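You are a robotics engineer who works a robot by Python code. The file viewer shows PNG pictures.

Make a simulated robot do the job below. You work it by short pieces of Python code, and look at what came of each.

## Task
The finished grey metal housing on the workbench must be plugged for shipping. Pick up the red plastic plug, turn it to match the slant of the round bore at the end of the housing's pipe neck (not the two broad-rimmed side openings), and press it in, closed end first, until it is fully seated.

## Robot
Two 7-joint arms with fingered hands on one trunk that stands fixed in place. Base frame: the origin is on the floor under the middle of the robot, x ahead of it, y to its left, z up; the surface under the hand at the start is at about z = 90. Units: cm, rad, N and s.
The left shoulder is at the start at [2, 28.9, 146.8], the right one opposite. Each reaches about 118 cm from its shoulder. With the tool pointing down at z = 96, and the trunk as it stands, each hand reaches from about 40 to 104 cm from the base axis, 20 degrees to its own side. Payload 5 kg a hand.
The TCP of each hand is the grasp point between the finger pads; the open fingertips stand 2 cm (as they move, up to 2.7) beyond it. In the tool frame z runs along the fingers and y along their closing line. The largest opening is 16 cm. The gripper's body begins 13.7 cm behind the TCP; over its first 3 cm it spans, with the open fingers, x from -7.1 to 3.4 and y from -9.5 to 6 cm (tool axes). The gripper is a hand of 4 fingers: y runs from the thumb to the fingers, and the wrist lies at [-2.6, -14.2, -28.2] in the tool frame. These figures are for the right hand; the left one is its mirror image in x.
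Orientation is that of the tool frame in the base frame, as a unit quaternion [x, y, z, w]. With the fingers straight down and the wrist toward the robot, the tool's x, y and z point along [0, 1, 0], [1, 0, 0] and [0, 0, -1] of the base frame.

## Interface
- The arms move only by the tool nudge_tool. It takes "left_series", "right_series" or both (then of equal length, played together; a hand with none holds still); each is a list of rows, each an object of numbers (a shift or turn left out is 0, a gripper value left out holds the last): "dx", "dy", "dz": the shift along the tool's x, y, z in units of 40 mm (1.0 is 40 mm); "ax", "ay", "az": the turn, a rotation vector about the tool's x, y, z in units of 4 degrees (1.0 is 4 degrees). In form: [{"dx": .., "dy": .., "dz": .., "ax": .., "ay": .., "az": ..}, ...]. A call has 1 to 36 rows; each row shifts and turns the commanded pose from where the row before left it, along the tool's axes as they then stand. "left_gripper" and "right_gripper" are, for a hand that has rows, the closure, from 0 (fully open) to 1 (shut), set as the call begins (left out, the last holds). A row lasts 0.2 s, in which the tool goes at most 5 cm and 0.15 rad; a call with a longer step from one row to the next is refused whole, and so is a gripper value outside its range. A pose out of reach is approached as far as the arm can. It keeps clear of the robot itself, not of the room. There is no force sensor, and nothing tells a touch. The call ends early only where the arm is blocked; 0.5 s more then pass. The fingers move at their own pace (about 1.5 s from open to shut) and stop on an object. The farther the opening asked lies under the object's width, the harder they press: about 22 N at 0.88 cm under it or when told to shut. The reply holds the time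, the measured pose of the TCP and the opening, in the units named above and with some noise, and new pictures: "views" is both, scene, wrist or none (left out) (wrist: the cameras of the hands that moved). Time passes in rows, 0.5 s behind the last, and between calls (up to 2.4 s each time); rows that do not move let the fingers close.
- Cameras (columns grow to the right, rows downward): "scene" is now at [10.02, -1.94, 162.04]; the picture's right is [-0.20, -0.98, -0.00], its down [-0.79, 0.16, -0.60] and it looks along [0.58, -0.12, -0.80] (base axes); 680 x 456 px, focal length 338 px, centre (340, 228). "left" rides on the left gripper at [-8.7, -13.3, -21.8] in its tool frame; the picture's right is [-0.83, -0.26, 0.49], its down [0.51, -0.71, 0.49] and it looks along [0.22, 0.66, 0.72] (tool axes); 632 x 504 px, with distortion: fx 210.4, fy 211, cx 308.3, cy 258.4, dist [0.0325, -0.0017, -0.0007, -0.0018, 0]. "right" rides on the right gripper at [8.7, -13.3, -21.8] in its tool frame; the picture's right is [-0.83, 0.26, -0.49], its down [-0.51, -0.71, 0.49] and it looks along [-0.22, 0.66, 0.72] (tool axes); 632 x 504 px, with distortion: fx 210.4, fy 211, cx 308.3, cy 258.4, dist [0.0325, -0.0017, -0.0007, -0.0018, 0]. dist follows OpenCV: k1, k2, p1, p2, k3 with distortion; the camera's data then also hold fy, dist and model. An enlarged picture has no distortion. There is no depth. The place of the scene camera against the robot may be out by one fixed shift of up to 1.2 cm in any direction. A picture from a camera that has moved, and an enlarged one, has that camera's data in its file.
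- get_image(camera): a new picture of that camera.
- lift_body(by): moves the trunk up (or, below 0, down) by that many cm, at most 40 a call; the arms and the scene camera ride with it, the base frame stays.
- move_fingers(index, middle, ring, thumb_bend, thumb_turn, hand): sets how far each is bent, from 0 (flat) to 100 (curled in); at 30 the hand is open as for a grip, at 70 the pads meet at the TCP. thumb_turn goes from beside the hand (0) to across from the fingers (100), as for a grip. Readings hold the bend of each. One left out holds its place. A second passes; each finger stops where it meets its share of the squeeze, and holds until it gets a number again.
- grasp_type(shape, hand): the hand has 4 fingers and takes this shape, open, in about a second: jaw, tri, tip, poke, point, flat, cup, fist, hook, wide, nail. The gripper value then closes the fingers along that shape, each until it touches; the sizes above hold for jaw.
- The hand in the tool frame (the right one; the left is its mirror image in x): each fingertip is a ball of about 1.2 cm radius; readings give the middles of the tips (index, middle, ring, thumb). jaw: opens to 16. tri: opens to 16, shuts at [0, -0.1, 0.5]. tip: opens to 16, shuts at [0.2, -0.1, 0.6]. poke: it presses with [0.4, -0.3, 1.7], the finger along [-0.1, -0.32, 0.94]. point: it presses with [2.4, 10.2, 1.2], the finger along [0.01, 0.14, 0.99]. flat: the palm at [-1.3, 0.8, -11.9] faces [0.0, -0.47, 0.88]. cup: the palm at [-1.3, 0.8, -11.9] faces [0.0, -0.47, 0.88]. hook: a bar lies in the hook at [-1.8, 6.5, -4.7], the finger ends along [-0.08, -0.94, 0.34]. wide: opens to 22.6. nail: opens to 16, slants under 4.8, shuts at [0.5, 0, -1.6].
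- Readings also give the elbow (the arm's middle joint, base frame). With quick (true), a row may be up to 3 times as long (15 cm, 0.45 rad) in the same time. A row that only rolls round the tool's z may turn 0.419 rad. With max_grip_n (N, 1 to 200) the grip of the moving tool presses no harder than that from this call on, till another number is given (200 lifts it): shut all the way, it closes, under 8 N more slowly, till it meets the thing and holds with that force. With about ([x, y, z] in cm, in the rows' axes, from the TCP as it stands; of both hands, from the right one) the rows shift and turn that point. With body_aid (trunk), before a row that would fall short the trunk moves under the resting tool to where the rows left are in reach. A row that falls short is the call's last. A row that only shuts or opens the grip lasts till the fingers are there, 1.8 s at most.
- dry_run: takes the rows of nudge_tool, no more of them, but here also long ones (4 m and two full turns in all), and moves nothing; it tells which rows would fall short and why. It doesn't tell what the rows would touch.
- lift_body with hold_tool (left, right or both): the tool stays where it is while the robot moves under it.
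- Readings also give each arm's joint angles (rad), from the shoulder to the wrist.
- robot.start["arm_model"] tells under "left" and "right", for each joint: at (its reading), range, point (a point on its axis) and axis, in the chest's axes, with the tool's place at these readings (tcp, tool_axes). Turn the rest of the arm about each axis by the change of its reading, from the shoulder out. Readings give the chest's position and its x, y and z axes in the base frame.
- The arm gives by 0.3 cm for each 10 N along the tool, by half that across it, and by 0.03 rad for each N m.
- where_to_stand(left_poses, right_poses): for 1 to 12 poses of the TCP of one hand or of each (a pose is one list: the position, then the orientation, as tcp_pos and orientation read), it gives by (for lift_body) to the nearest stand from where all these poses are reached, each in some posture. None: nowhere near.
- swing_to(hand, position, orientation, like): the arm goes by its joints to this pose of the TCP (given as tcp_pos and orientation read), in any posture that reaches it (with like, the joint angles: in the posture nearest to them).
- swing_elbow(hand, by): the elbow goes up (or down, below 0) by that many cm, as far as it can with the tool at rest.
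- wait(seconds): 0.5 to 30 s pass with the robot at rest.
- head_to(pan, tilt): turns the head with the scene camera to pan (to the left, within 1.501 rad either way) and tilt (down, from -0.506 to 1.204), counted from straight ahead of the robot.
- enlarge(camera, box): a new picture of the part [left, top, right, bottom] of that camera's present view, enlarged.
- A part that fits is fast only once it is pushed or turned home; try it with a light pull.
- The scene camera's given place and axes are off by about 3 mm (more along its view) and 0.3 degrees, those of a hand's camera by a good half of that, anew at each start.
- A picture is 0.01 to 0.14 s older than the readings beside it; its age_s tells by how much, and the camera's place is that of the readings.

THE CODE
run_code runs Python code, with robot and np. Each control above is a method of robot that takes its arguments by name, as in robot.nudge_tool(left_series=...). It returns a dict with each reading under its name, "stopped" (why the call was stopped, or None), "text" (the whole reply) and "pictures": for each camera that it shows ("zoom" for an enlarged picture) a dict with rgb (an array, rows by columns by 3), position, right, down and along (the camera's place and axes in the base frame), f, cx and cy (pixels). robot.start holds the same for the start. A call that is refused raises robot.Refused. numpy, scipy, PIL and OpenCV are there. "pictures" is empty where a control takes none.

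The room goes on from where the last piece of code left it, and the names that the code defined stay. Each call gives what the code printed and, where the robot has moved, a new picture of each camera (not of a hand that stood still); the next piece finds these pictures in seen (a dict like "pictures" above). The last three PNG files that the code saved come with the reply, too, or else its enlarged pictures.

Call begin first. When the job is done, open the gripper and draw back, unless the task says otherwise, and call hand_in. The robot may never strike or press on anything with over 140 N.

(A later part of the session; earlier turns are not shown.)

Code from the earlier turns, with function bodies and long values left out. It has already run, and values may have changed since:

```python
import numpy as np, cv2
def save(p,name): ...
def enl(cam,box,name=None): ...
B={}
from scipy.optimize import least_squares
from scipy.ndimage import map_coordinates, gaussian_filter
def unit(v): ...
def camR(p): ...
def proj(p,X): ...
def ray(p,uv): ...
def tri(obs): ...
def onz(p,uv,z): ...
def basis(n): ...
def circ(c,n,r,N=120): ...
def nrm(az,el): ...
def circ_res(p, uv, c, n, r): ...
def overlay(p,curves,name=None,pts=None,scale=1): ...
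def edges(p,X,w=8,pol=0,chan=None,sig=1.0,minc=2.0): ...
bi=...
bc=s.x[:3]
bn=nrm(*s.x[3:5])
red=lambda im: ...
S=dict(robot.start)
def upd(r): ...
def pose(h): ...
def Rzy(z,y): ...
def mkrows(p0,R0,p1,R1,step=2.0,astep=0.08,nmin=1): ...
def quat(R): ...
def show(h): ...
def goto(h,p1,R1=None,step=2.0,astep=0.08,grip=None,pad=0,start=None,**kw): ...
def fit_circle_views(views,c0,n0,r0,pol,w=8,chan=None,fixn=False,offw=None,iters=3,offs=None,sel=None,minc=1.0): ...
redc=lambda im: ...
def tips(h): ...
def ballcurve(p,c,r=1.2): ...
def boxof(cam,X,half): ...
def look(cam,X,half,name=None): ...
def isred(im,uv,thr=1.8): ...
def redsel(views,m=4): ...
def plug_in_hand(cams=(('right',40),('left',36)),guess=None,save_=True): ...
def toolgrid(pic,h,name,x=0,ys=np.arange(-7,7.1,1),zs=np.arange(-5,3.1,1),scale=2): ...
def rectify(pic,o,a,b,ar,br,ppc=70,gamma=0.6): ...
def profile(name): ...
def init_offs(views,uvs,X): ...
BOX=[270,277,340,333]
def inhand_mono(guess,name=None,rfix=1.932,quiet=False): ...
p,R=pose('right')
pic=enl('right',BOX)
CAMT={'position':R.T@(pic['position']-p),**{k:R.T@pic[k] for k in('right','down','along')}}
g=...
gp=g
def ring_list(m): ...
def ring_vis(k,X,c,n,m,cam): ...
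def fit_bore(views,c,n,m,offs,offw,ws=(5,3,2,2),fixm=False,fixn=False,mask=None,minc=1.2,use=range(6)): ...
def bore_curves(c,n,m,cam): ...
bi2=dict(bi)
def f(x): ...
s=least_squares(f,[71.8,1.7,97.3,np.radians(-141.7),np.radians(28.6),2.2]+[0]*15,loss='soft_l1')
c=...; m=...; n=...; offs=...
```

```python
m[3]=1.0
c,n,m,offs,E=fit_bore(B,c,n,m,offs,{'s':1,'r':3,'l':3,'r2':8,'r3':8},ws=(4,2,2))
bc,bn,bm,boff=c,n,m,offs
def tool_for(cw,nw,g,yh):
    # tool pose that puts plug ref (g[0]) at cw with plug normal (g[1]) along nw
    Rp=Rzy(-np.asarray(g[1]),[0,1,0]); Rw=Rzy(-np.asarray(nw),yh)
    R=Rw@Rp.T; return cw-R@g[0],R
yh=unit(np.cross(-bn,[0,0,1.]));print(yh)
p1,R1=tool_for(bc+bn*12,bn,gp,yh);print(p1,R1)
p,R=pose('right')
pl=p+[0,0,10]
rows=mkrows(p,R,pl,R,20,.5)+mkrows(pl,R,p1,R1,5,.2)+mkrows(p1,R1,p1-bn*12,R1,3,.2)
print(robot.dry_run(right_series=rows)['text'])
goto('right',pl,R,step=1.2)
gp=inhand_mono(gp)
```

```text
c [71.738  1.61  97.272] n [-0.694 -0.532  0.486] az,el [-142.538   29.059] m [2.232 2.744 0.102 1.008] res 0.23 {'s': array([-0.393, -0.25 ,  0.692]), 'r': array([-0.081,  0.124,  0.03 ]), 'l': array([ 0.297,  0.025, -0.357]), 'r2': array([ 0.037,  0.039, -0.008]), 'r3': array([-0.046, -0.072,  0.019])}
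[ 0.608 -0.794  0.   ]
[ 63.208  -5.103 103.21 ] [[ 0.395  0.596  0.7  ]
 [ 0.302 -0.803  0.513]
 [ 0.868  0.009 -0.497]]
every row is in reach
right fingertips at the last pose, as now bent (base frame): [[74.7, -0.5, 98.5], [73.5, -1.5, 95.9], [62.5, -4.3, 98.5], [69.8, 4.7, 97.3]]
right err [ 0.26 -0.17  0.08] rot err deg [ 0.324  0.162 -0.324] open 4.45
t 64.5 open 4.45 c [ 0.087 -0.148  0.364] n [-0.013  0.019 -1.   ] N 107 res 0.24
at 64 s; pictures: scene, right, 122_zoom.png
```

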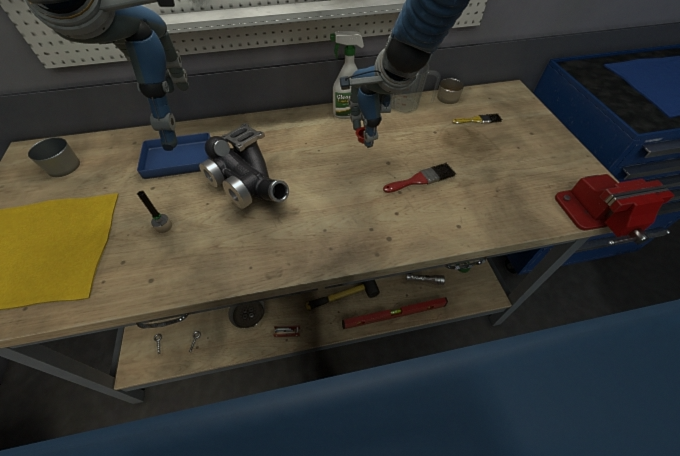

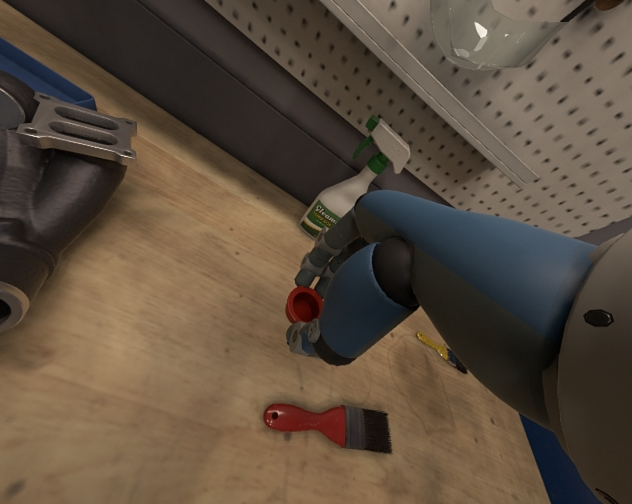

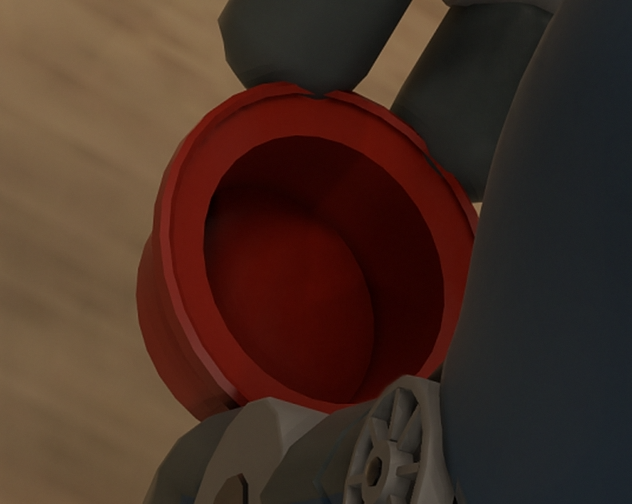

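```python
goto('right',p1,R1,step=1.2,astep=0.06,pad=2)
gp=inhand_mono(gp)
print(S['right_joint angles'],S['right_elbow'],S['chest position'])
z=look('left',bc+5*bn,60,'zl.png')
```

```text
right err [-0.228  0.153 -0.06 ] rot err deg [-0.202  0.1    0.129] open 4.45
t 69.8 open 4.45 c [ 0.078 -0.147  0.394] n [-0.011  0.019 -1.   ] N 105 res 0.21
[1.473, 0.29, 0.791, 2.107, 0.068, 1.747, 0.438] [45.24, -39.37, 139.91] [1.09, -0.1, 146.82]
at 70 s; pictures: scene, right, zl.png
```

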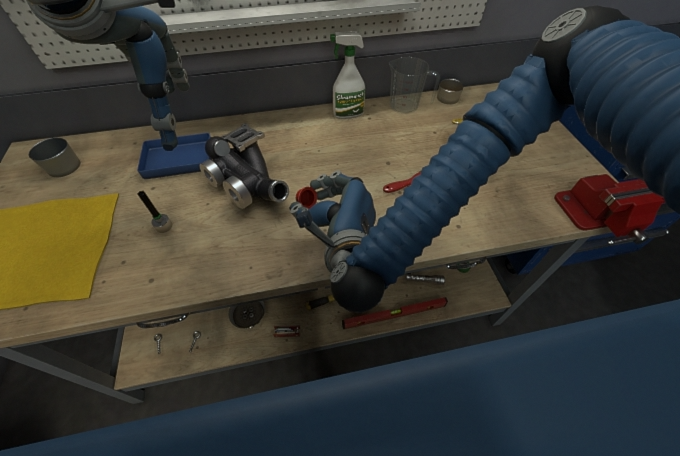

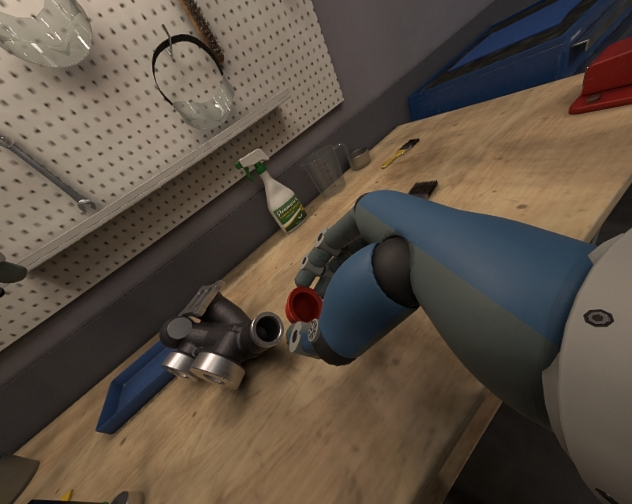

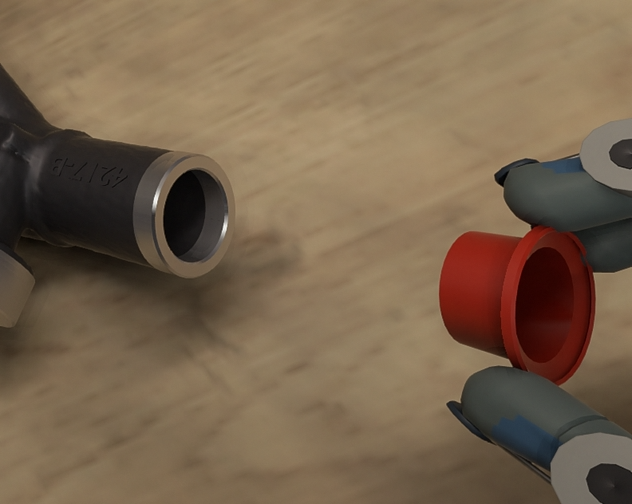

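```python
p2,R2=tool_for(bc+bn*5.2,bn,gp,yh)
goto('right',p2,R2,step=0.8,pad=2)
gp=inhand_mono(gp)
p,R=pose('right')
V={}
for cam,half in (('right',34),('left',34),('scene',22)):
    V[cam]=look(cam,bc+2.6*bn,half)
OFF={'right':np.zeros(3),'left':boff['l'].copy(),'scene':boff['s'].copy()}
for k in V:
    cw,nw=p+R@gp[0]+OFF[k],R@gp[1]
    overlay(V[k],[circ(bc+OFF[k],bn,bm[0]),circ(bc+OFF[k],bn,bm[1]),circ(cw,nw,1.932),circ(cw-1.95*nw,nw,2.0)],'o_%s.png'%k,scale=2)
```

```text
right err [-0.171  0.058 -0.247] rot err deg [-0.192  0.254  0.051] open 4.45
t 72.1 open 4.45 c [ 0.076 -0.143  0.4  ] n [-0.011  0.019 -1.   ] N 105 res 0.22
at 72 s; pictures: scene, right, o_right.png, o_left.png, o_scene.png
```

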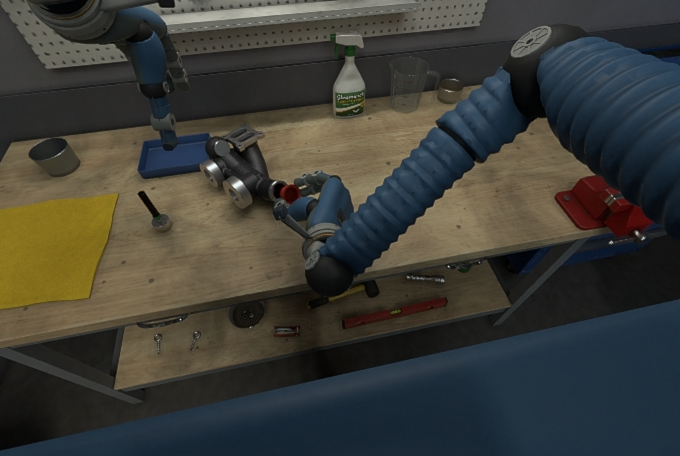

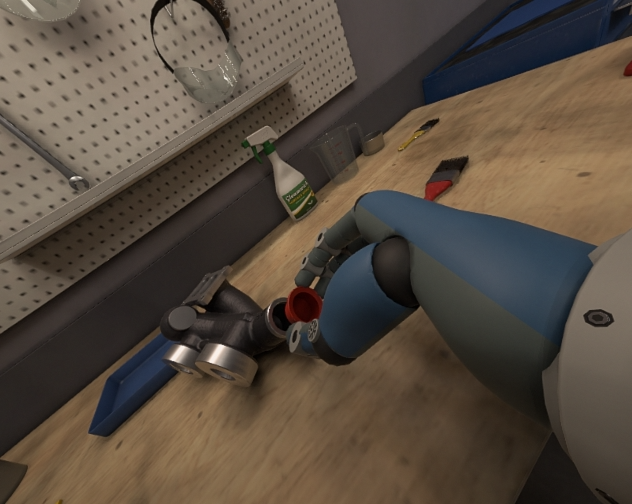

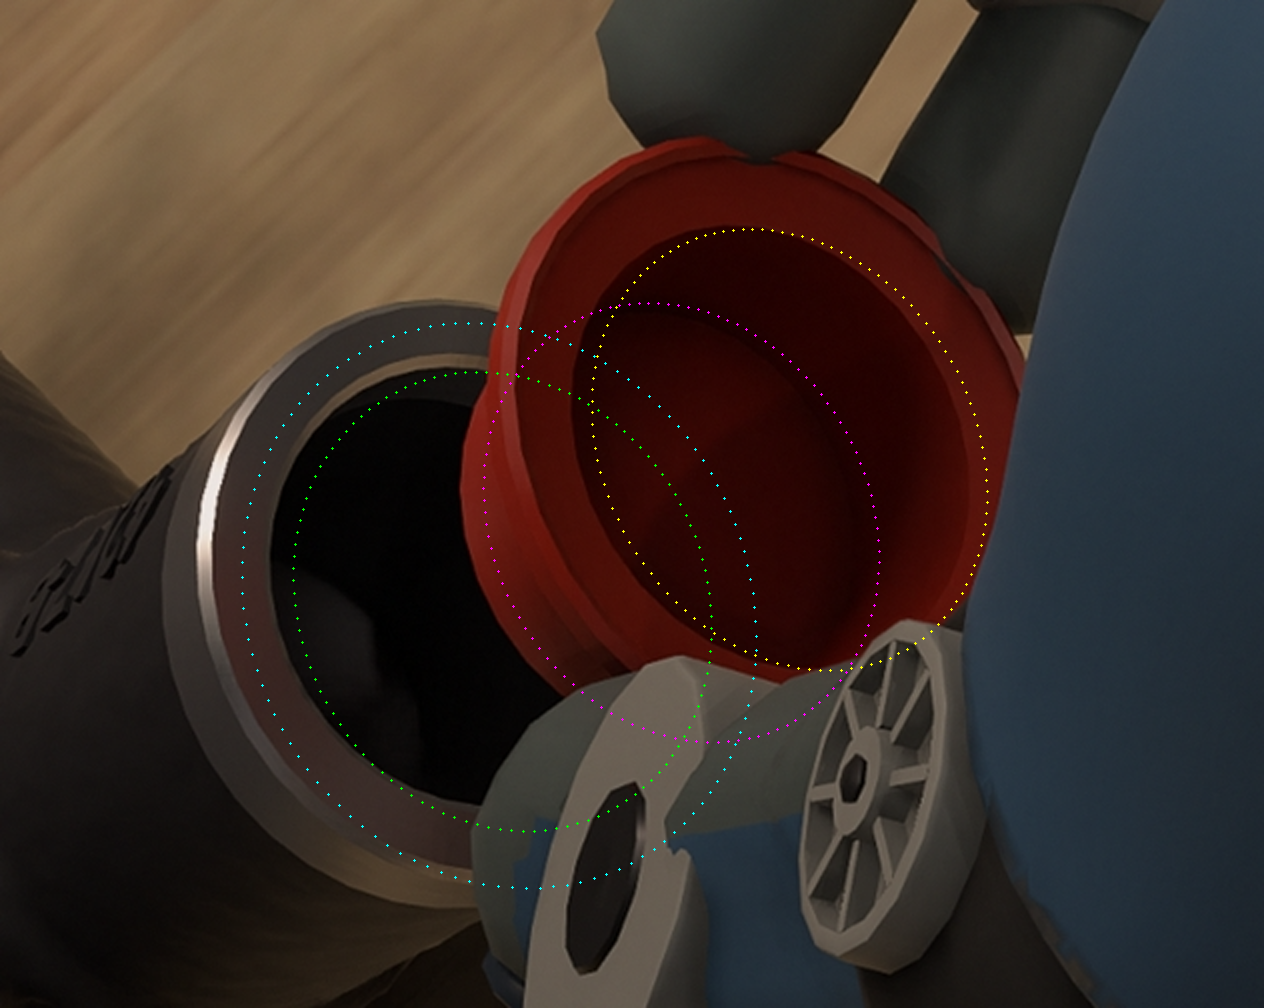

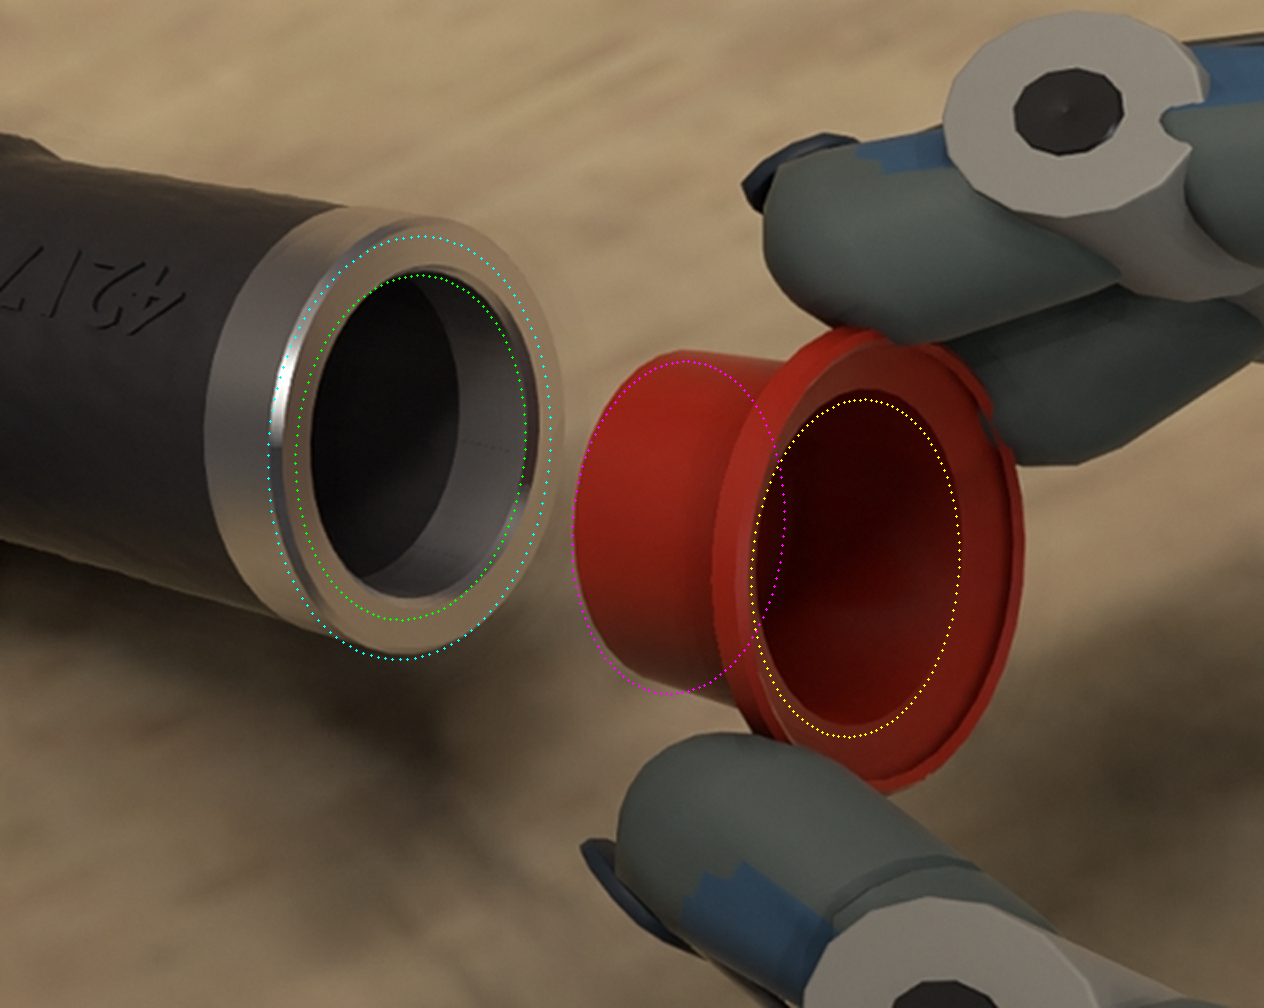

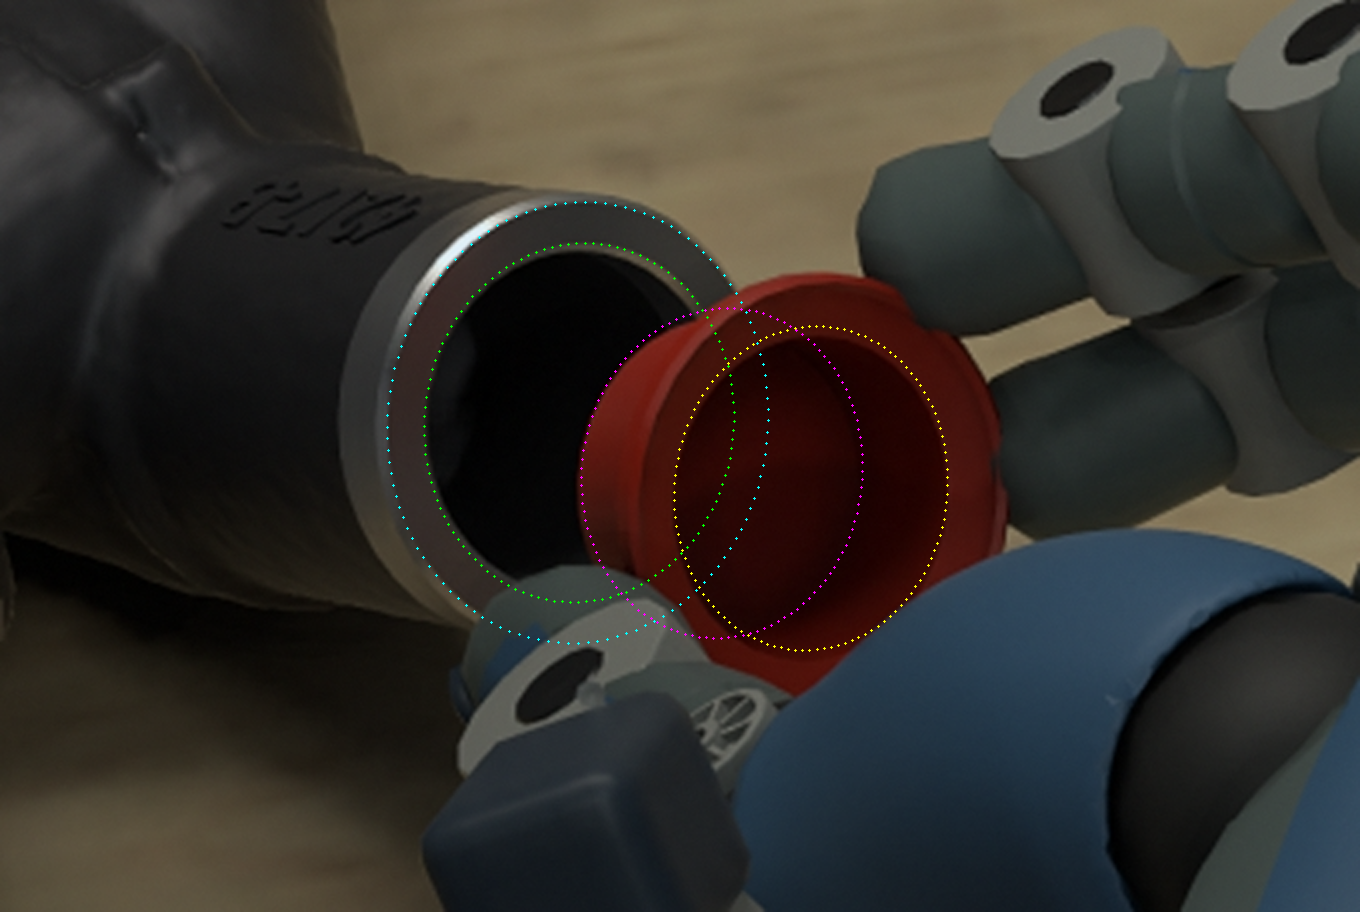

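```python
def grad_img(p,chan=None,sig=1.0):
    im=p['rgb'].astype(float); g=im.mean(2) if chan is None else chan(im)
    g=np.sqrt(g+4)
    return gaussian_filter(g,sig,order=(0,1)),gaussian_filter(g,sig,order=(1,0))
def curve_uv(p,X):
    u=proj(p,X); t=np.roll(u,-1,0)-np.roll(u,1,0); t/=np.linalg.norm(t,axis=1,keepdims=True)
    n=np.c_[t[:,1],-t[:,0]]; n*=np.sign(((u-u.mean(0))*n).sum(1))[:,None]; return u,n
def search2d(p,u,n,rng=22,chan=None,pol=0,cap=0.5):
    gx,gy=grad_img(p,chan,1.3); best=(-1,None);H,W=gx.shape
    for dx in range(-rng,rng+1):
        for dy in range(-rng,rng+1):
            x=np.clip(np.round(u[:,0]+dx).astype(int),0,W-1);y=np.clip(np.round(u[:,1]+dy).astype(int),0,H-1)
            v=gx[y,x]*n[:,0]+gy[y,x]*n[:,1]; v=np.abs(v) if pol==0 else v*pol
            sc=np.minimum(v,cap).sum()
            if sc>best[0]: best=(sc,(dx,dy))
    return np.array(best[1],float)
def shift3d(p,X,duv):
    u=proj(p,X)[0]; dist=np.linalg.norm(X-p['position']); return p['position']+ray(p,u+duv)[0]*dist-X
def notred(p,e,m=4):
    ok=np.ones(len(e),bool)
    for d_ in ((m,0),(-m,0),(0,m),(0,-m),(0,0)): ok&=~isred(p['rgb'],e+d_,2.0)
    return ok
def relfit(V,cw,nw,OFF,name='o',scale=2,rng=22,use=(0,1,2,3,5),wprior=4):
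    keys=list(V); offs={}; po={}
    for k in keys:
        p=V[k]; U=[];N=[]
        for j,(r,dp) in enumerate(ring_list(bm)):
            if j not in use: continue
            X=circ(bc+OFF[k]-dp*bn,bn,r,72); vis=ring_vis(j,X,bc+OFF[k],bn,bm,p['position'])
            u,n=curve_uv(p,X); vis&=notred(p,u,8); U.append(u[vis]);N.append(n[vis])
        offs[k]=OFF[k]+shift3d(p,bc+OFF[k],search2d(p,np.vstack(U),np.vstack(N),rng))
        u,n=curve_uv(p,circ(cw+offs[k],nw,1.932,90)); ok=isred(p['rgb'],u)
        po[k]=shift3d(p,cw+offs[k],search2d(p,u[ok],n[ok],rng,redc,+1,0.4))
    c,n=cw.copy(),unit(nw)
    for it,w in enumerate((4,2.5,2)):
        EB=[];EP={}
        for k in keys:
            p=V[k]
            for j,(r,dp) in enumerate(ring_list(bm)):
                if j not in use: continue
                X=circ(bc+offs[k]-dp*bn,bn,r,72); vis=ring_vis(j,X,bc+offs[k],bn,bm,p['position'])
                e,i=edges(p,X,w,0,minc=1.5)
                if len(e):
                    e=e[vis[i]]
                    if len(e): e=e[notred(p,e)]
                    if len(e): EB.append((k,j,e))
            e,i=edges(p,circ(c+offs[k]+(po[k] if it==0 else 0),n,1.932,120),w+1,+1,redc,minc=0.8)
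            EP[k]=e[redsel(V)(k,e)]
        a,b=basis(n);L=ring_list(bm)
        def f(x):
            o={k:x[5+3*i:8+3*i] for i,k in enumerate(keys)}; nn=unit(n+x[3]*a+x[4]*b)
            return np.concatenate([circ_res(V[k],e,bc+o[k]-L[j][1]*bn,bn,L[j][0]) for k,j,e in EB]+[circ_res(V[k],EP[k],x[:3]+o[k],nn,1.932) for k in keys]+[(o[k]-OFF[k])*wprior for k in keys])
        s=least_squares(f,np.r_[c,0,0,np.concatenate([offs[k] for k in keys])],loss='soft_l1',f_scale=.4,x_scale=.1,max_nfev=25)
        c=s.x[:3];n=unit(n+s.x[3]*a+s.x[4]*b);offs={k:s.x[5+3*i:8+3*i] for i,k in enumerate(keys)}
    Rb=Rzy(-bn,yh)
    print('flange in bore frame (x up,y right,z in)',Rb.T@(c-bc),'bottom',Rb.T@(c-1.95*n-bc),'axis',Rb.T@(-n),'res %.2f'%np.median(np.abs(s.fun)))
    if name:
        for k in keys:
            overlay(V[k],[np.vstack(bore_curves(bc+offs[k],bn,bm,V[k]['position'])),circ(c+offs[k],n,1.932),circ(c+offs[k]-1.95*n,n,2.0)],'%s_%s.png'%(name,k),scale=scale)
    return c,n,offs
Rb=Rzy(-bn,yh)
print('by readings',Rb.T@(p+R@gp[0]-bc),Rb.T@(-R@gp[1]))
c,n,offs=relfit(V,p+R@gp[0],R@gp[1],OFF)
print(offs)
```

```text
by readings [-0.269 -0.146 -5.161] [-0.006 -0.     1.   ]
flange in bore frame (x up,y right,z in) [-0.481 -0.118 -4.919] bottom [-0.496 -0.115 -2.969] axis [-0.008  0.002  1.   ] res 0.24
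{'right': array([-0.032,  0.06 ,  0.42 ]), 'left': array([ 0.347, -0.2  , -0.355]), 'scene': array([-0.432, -0.26 ,  0.748])}
at 72 s; pictures: o_right.png, o_left.png, o_scene.png
```

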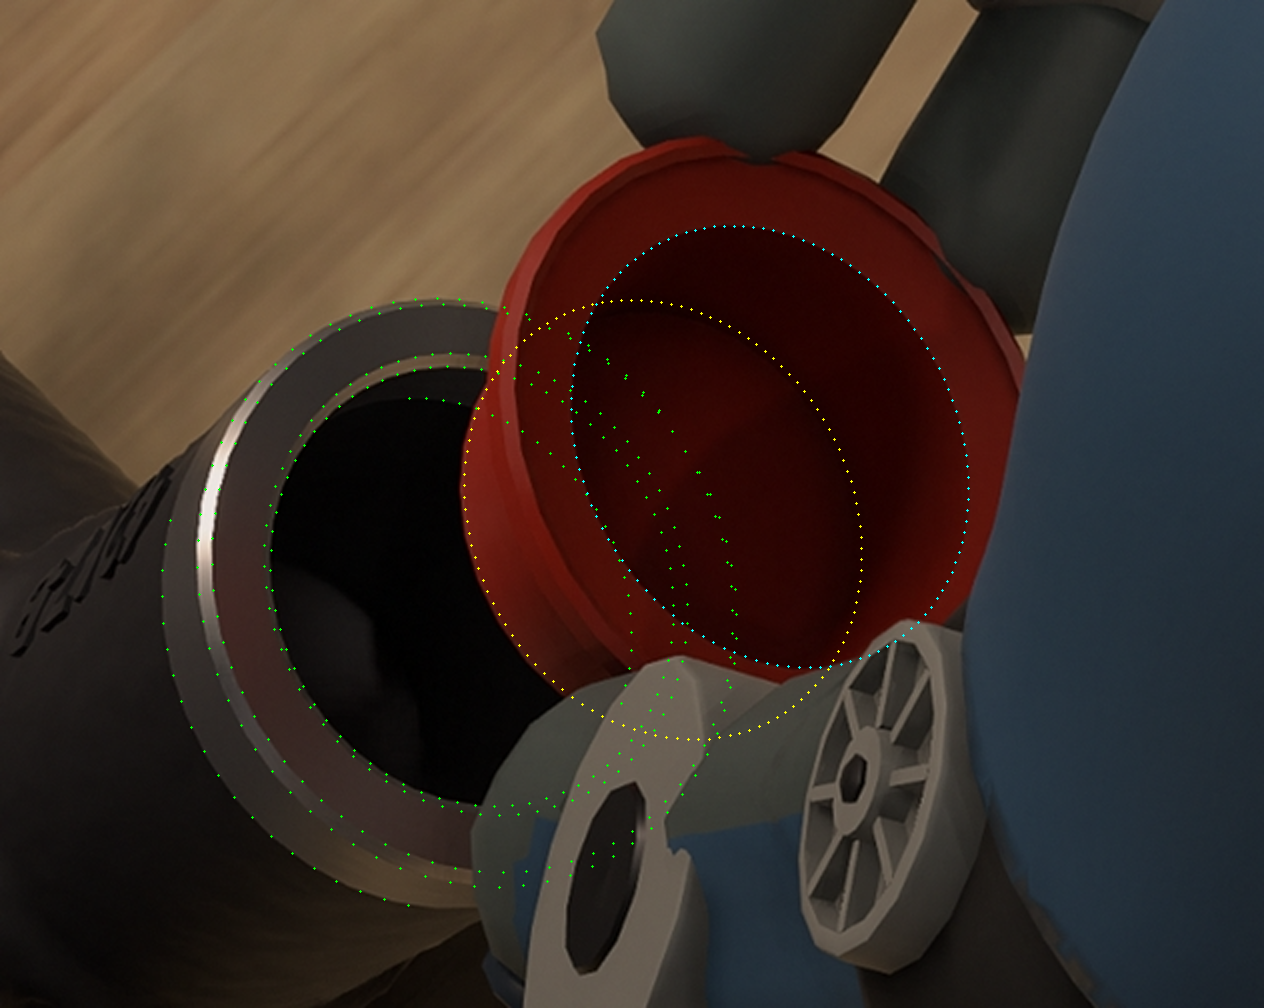

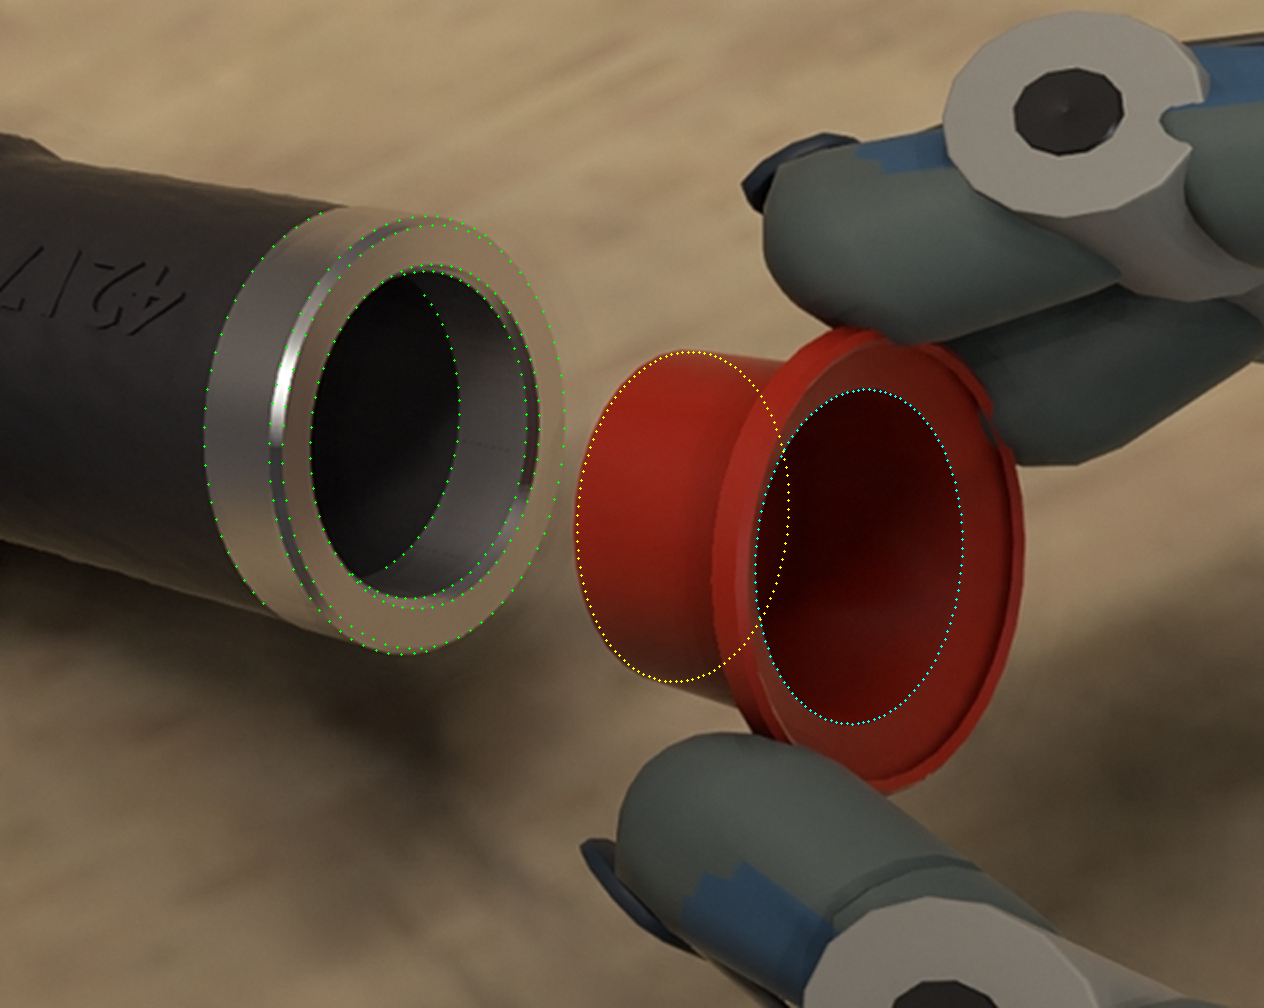

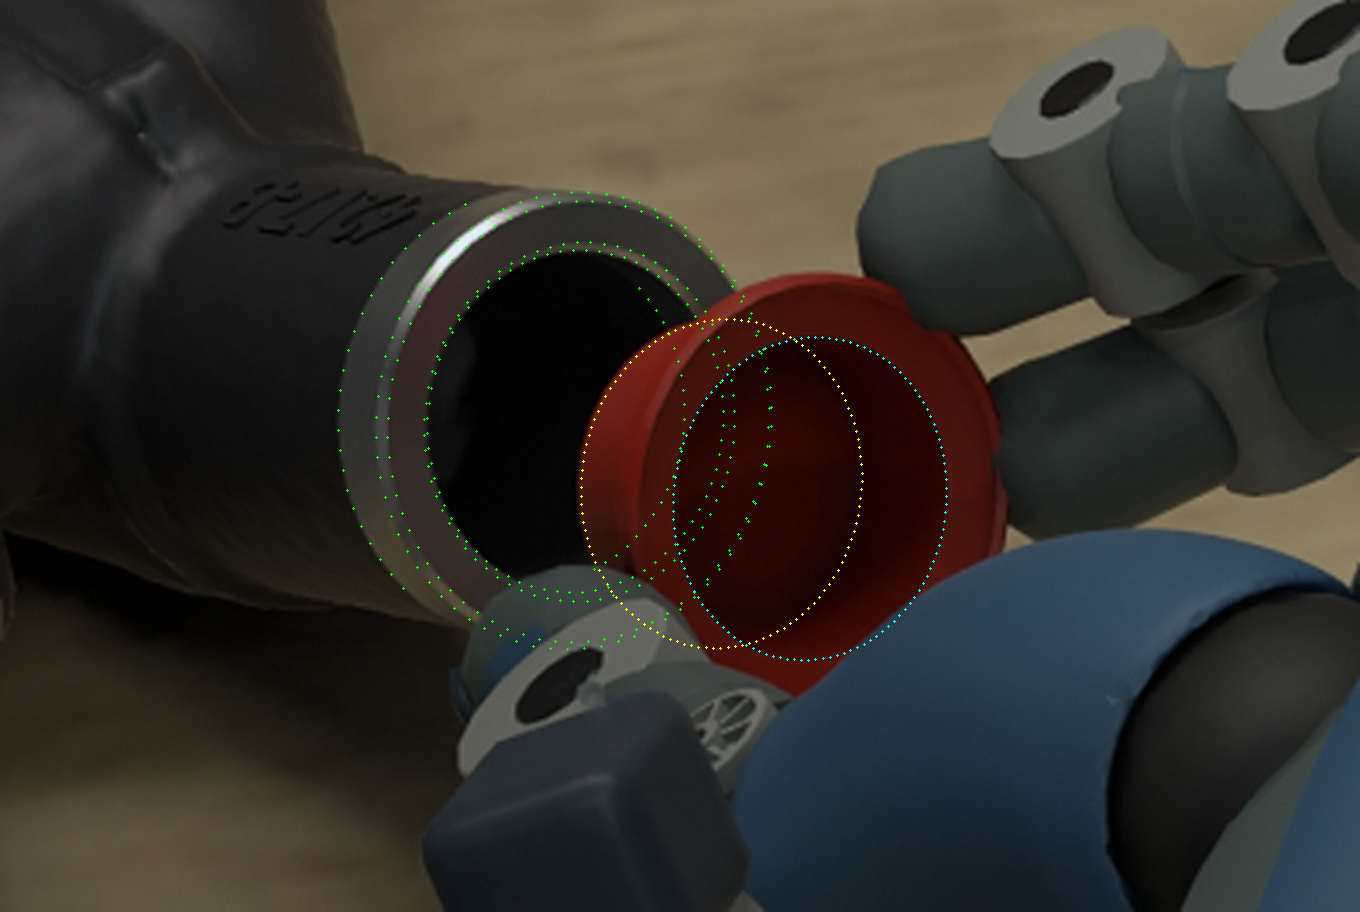

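```python
def rel(dp,rv=(0,0,0),n=None,pad=1,h='right',**kw):
    # dp, rv in the bore frame
    p,R=pose(h); dt=R.T@Rb@np.asarray(dp,float); rt=R.T@Rb@np.asarray(rv,float)
    if n is None: n=int(max(1,np.ceil(np.linalg.norm(dt)/0.5)))
    row=dict(dx=float(dt[0]/n/4),dy=float(dt[1]/n/4),dz=float(dt[2]/n/4),ax=float(np.degrees(rt[0])/n/4),ay=float(np.degrees(rt[1])/n/4),az=float(np.degrees(rt[2])/n/4))
    r=upd(robot.nudge_tool(**{h+'_series':[row]*n+[{}]*pad},**kw))
    q,_=pose(h); print('t',S['t'],'moved',Rb.T@(q-p),'tcp in bore frame',Rb.T@(q-bc),'open',S[h+'_opening'])
    return r
def measure(cw,nw,name='o',scale=1,cams=(('right',32),('left',28),('scene',19)),**kw):
    global V,OFF
    V={cam:look(cam,(bc+cw)/2,half) for cam,half in cams}
    c,n,o=relfit(V,cw,nw,OFF,name,scale,**kw)
    return c,n,o
OFF={'right':np.array([0,0.03,0.3]),'left':offs['left'],'scene':offs['scene']}
dp=np.array([0.49,0.115,2.35])
rel(dp,(0,0.006,0))
c,n,offs=measure(c+Rb@dp,n)
```

```text
t 73.8 moved [0.818 0.295 2.357] tcp in bore frame [ 0.48   0.284 -3.208] open 4.45
flange in bore frame (x up,y right,z in) [ 0.279  0.033 -2.571] bottom [ 0.291  0.035 -0.621] axis [0.006 0.001 1.   ] res 0.24
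at 74 s; pictures: scene, right, o_right.png, o_left.png, o_scene.png
```

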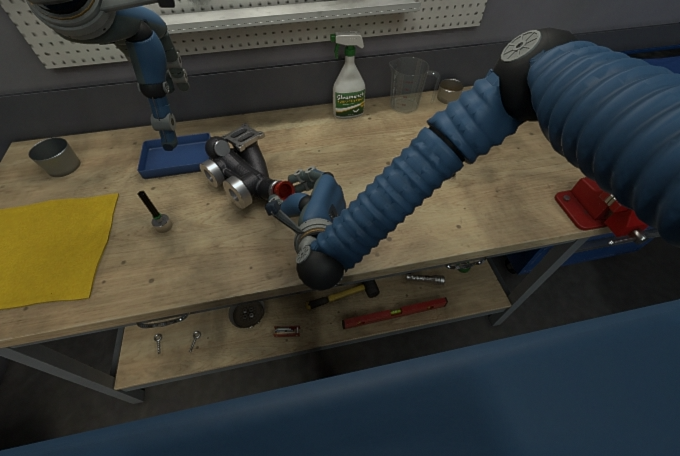

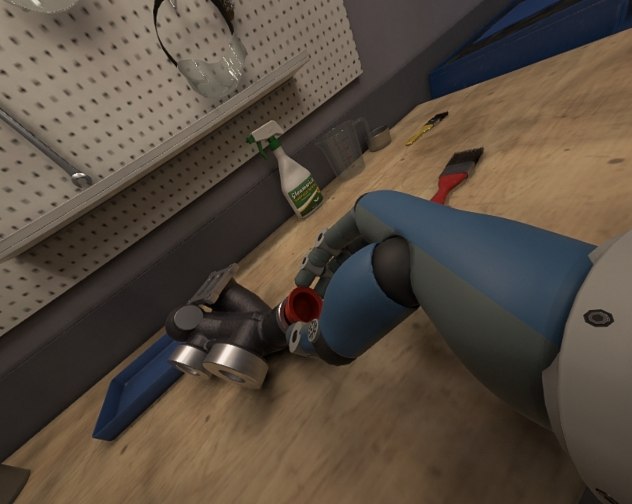

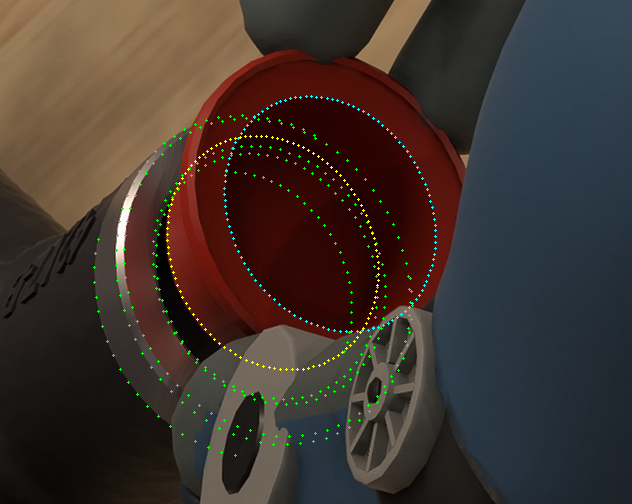

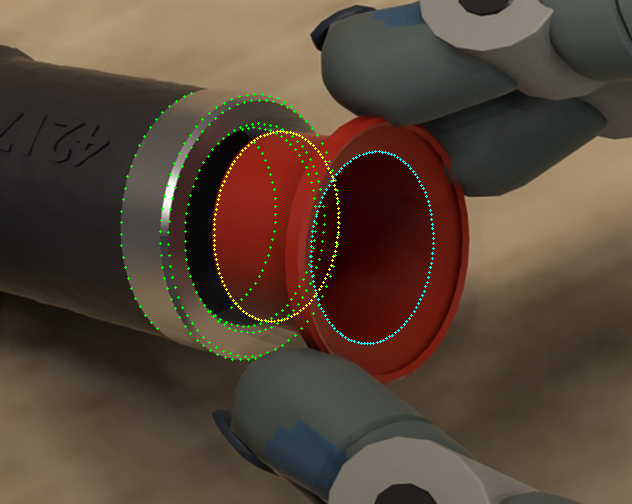

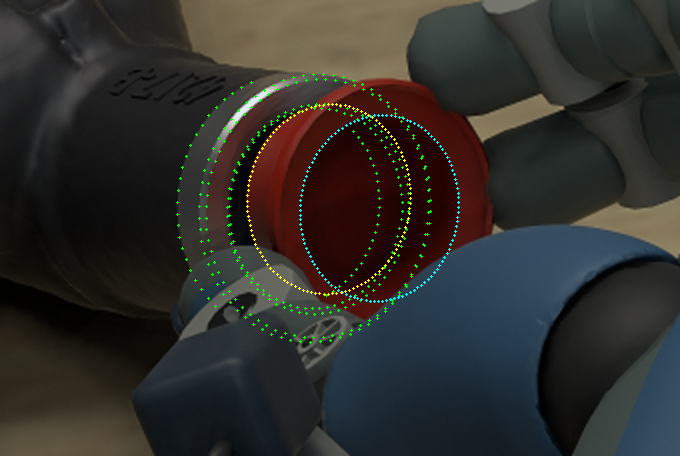

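```python
dp=np.array([-0.22,-0.02,0.2])
rel(dp,n=2,pad=2)
c,n,offs=measure(c+Rb@dp,n,name=None)
```

```text
t 75.0 moved [-0.405 -0.199  0.342] tcp in bore frame [ 0.075  0.085 -2.867] open 4.45
flange in bore frame (x up,y right,z in) [ 0.002  0.026 -2.266] bottom [ 0.011  0.027 -0.316] axis [0.005 0.001 1.   ] res 0.24
at 75 s; pictures: scene, right, 148_zoom.png, 150_zoom.png, 152_zoom.png
```

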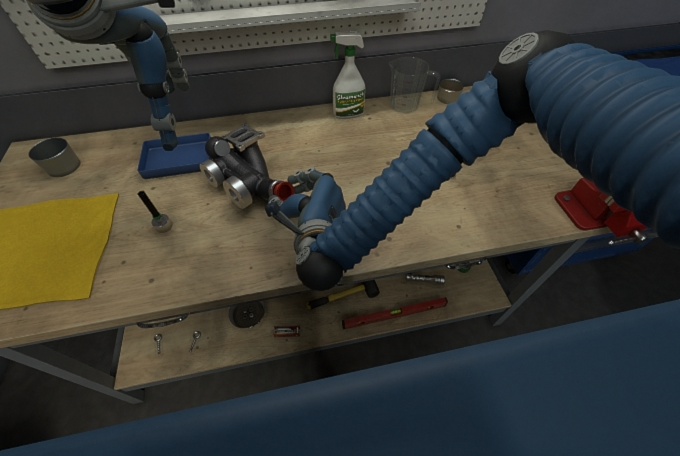

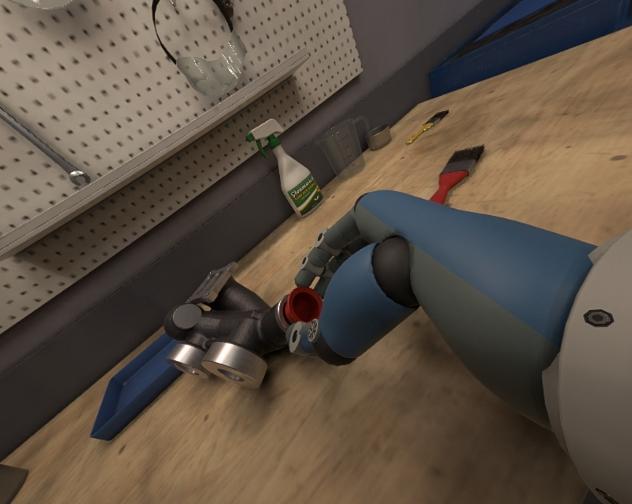

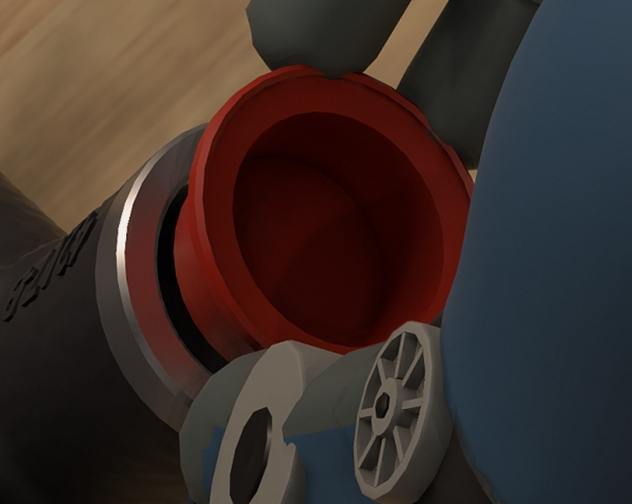

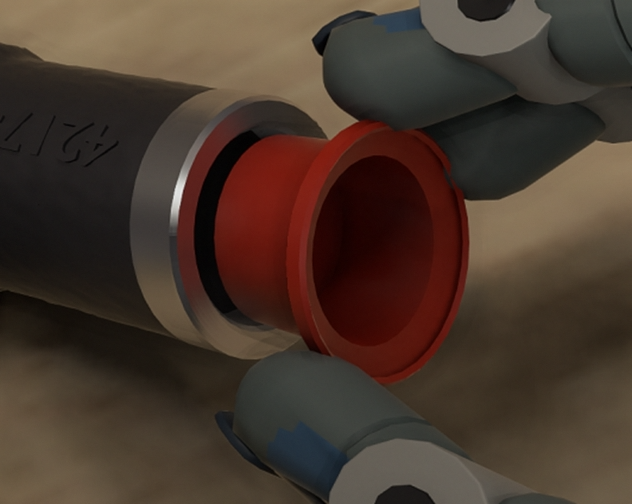

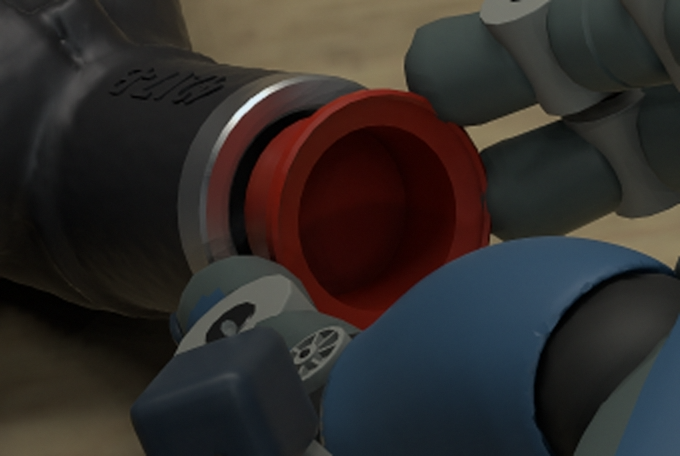

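```python
dp=np.array([0,0,0.7])
rel(dp,n=4,pad=1)
gp2=inhand_mono(gp)
c,n,offs=measure(c+Rb@dp,n,name='o')
```

```text
t 76.2 moved [0.051 0.003 0.503] tcp in bore frame [ 0.126  0.088 -2.364] open 4.45
t 76.2 open 4.45 c [ 0.075 -0.143  0.4  ] n [-0.012  0.018 -1.   ] N 106 res 0.22
flange in bore frame (x up,y right,z in) [ 0.006  0.02  -1.633] bottom [0.017 0.02  0.317] axis [ 0.006 -0.     1.   ] res 0.24
at 76 s; pictures: scene, right, o_right.png, o_left.png, o_scene.png
```

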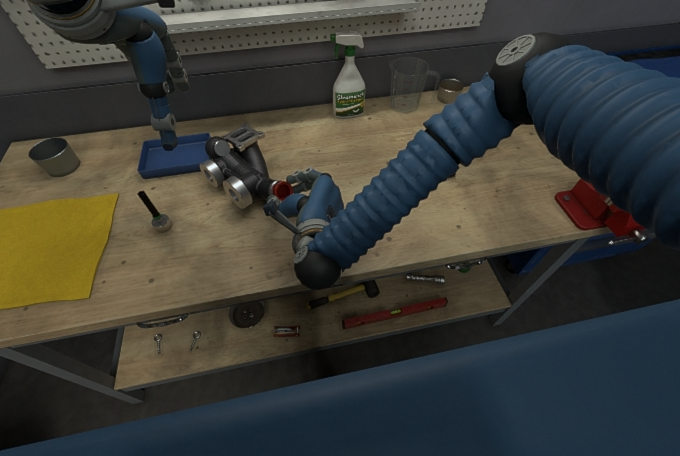

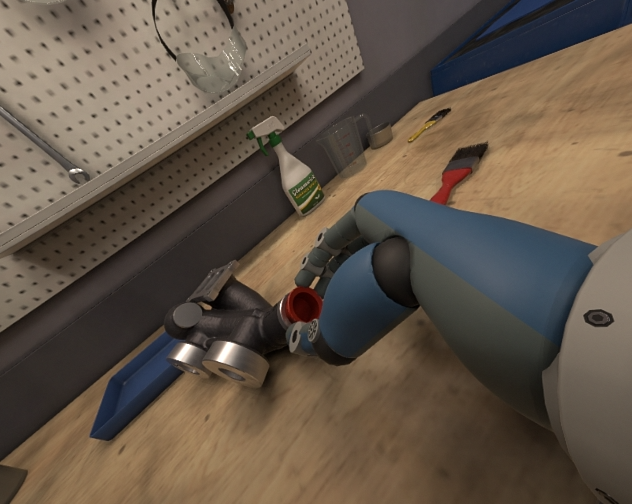

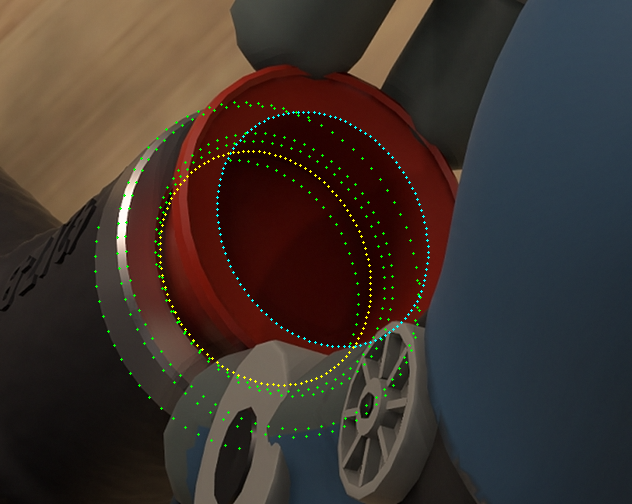

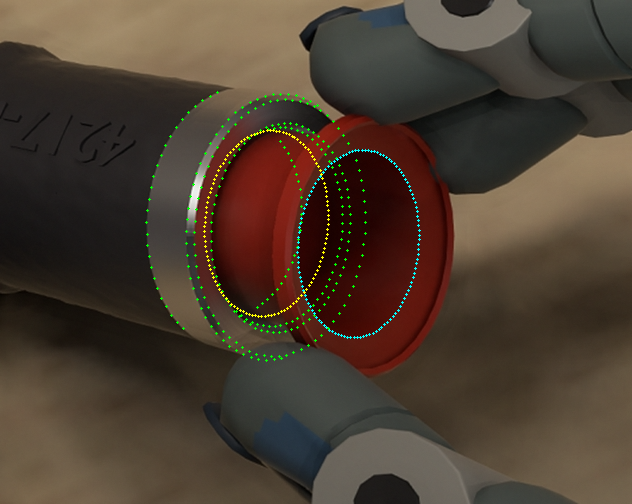

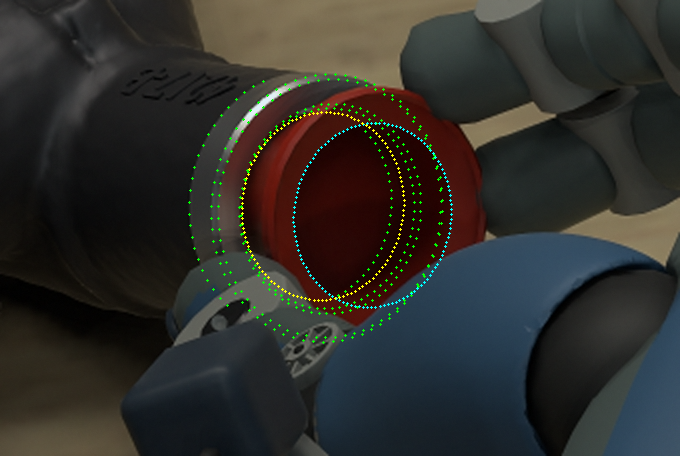

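```python
for i in range(2):
    dp=np.array([0,0,0.35])
    rel(dp,n=3,pad=1)
    gp2=inhand_mono(gp2)
    c,n,offs=measure(c+Rb@dp,n,name=None,rng=14)
    print(offs['left'],offs['scene'])
    if np.linalg.norm(gp2[0]-gp[0])>0.12: break
```

```text
t 77.0 moved [0.032 0.113 0.489] tcp in bore frame [ 0.157  0.201 -1.875] open 4.45
t 77.0 open 4.45 c [ 0.077 -0.145  0.396] n [-0.011  0.019 -1.   ] N 105 res 0.19
flange in bore frame (x up,y right,z in) [ 0.028  0.061 -1.292] bottom [0.042 0.06  0.658] axis [ 0.007 -0.     1.   ] res 0.22
[ 0.32  -0.162 -0.238] [-0.755 -0.279  1.052]
t 78.0 moved [-0.036 -0.026  0.244] tcp in bore frame [ 0.122  0.175 -1.63 ] open 4.46
t 78.0 open 4.46 c [ 0.065 -0.173  0.38 ] n [-0.009  0.018 -1.   ] N 105 res 0.24
flange in bore frame (x up,y right,z in) [ 0.022  0.054 -0.976] bottom [0.03  0.055 0.974] axis [0.004 0.    1.   ] res 0.23
[ 0.315 -0.173 -0.215] [-0.779 -0.281  1.07 ]
at 78 s; pictures: scene, right, 174_zoom.png, 176_zoom.png, 178_zoom.png
```

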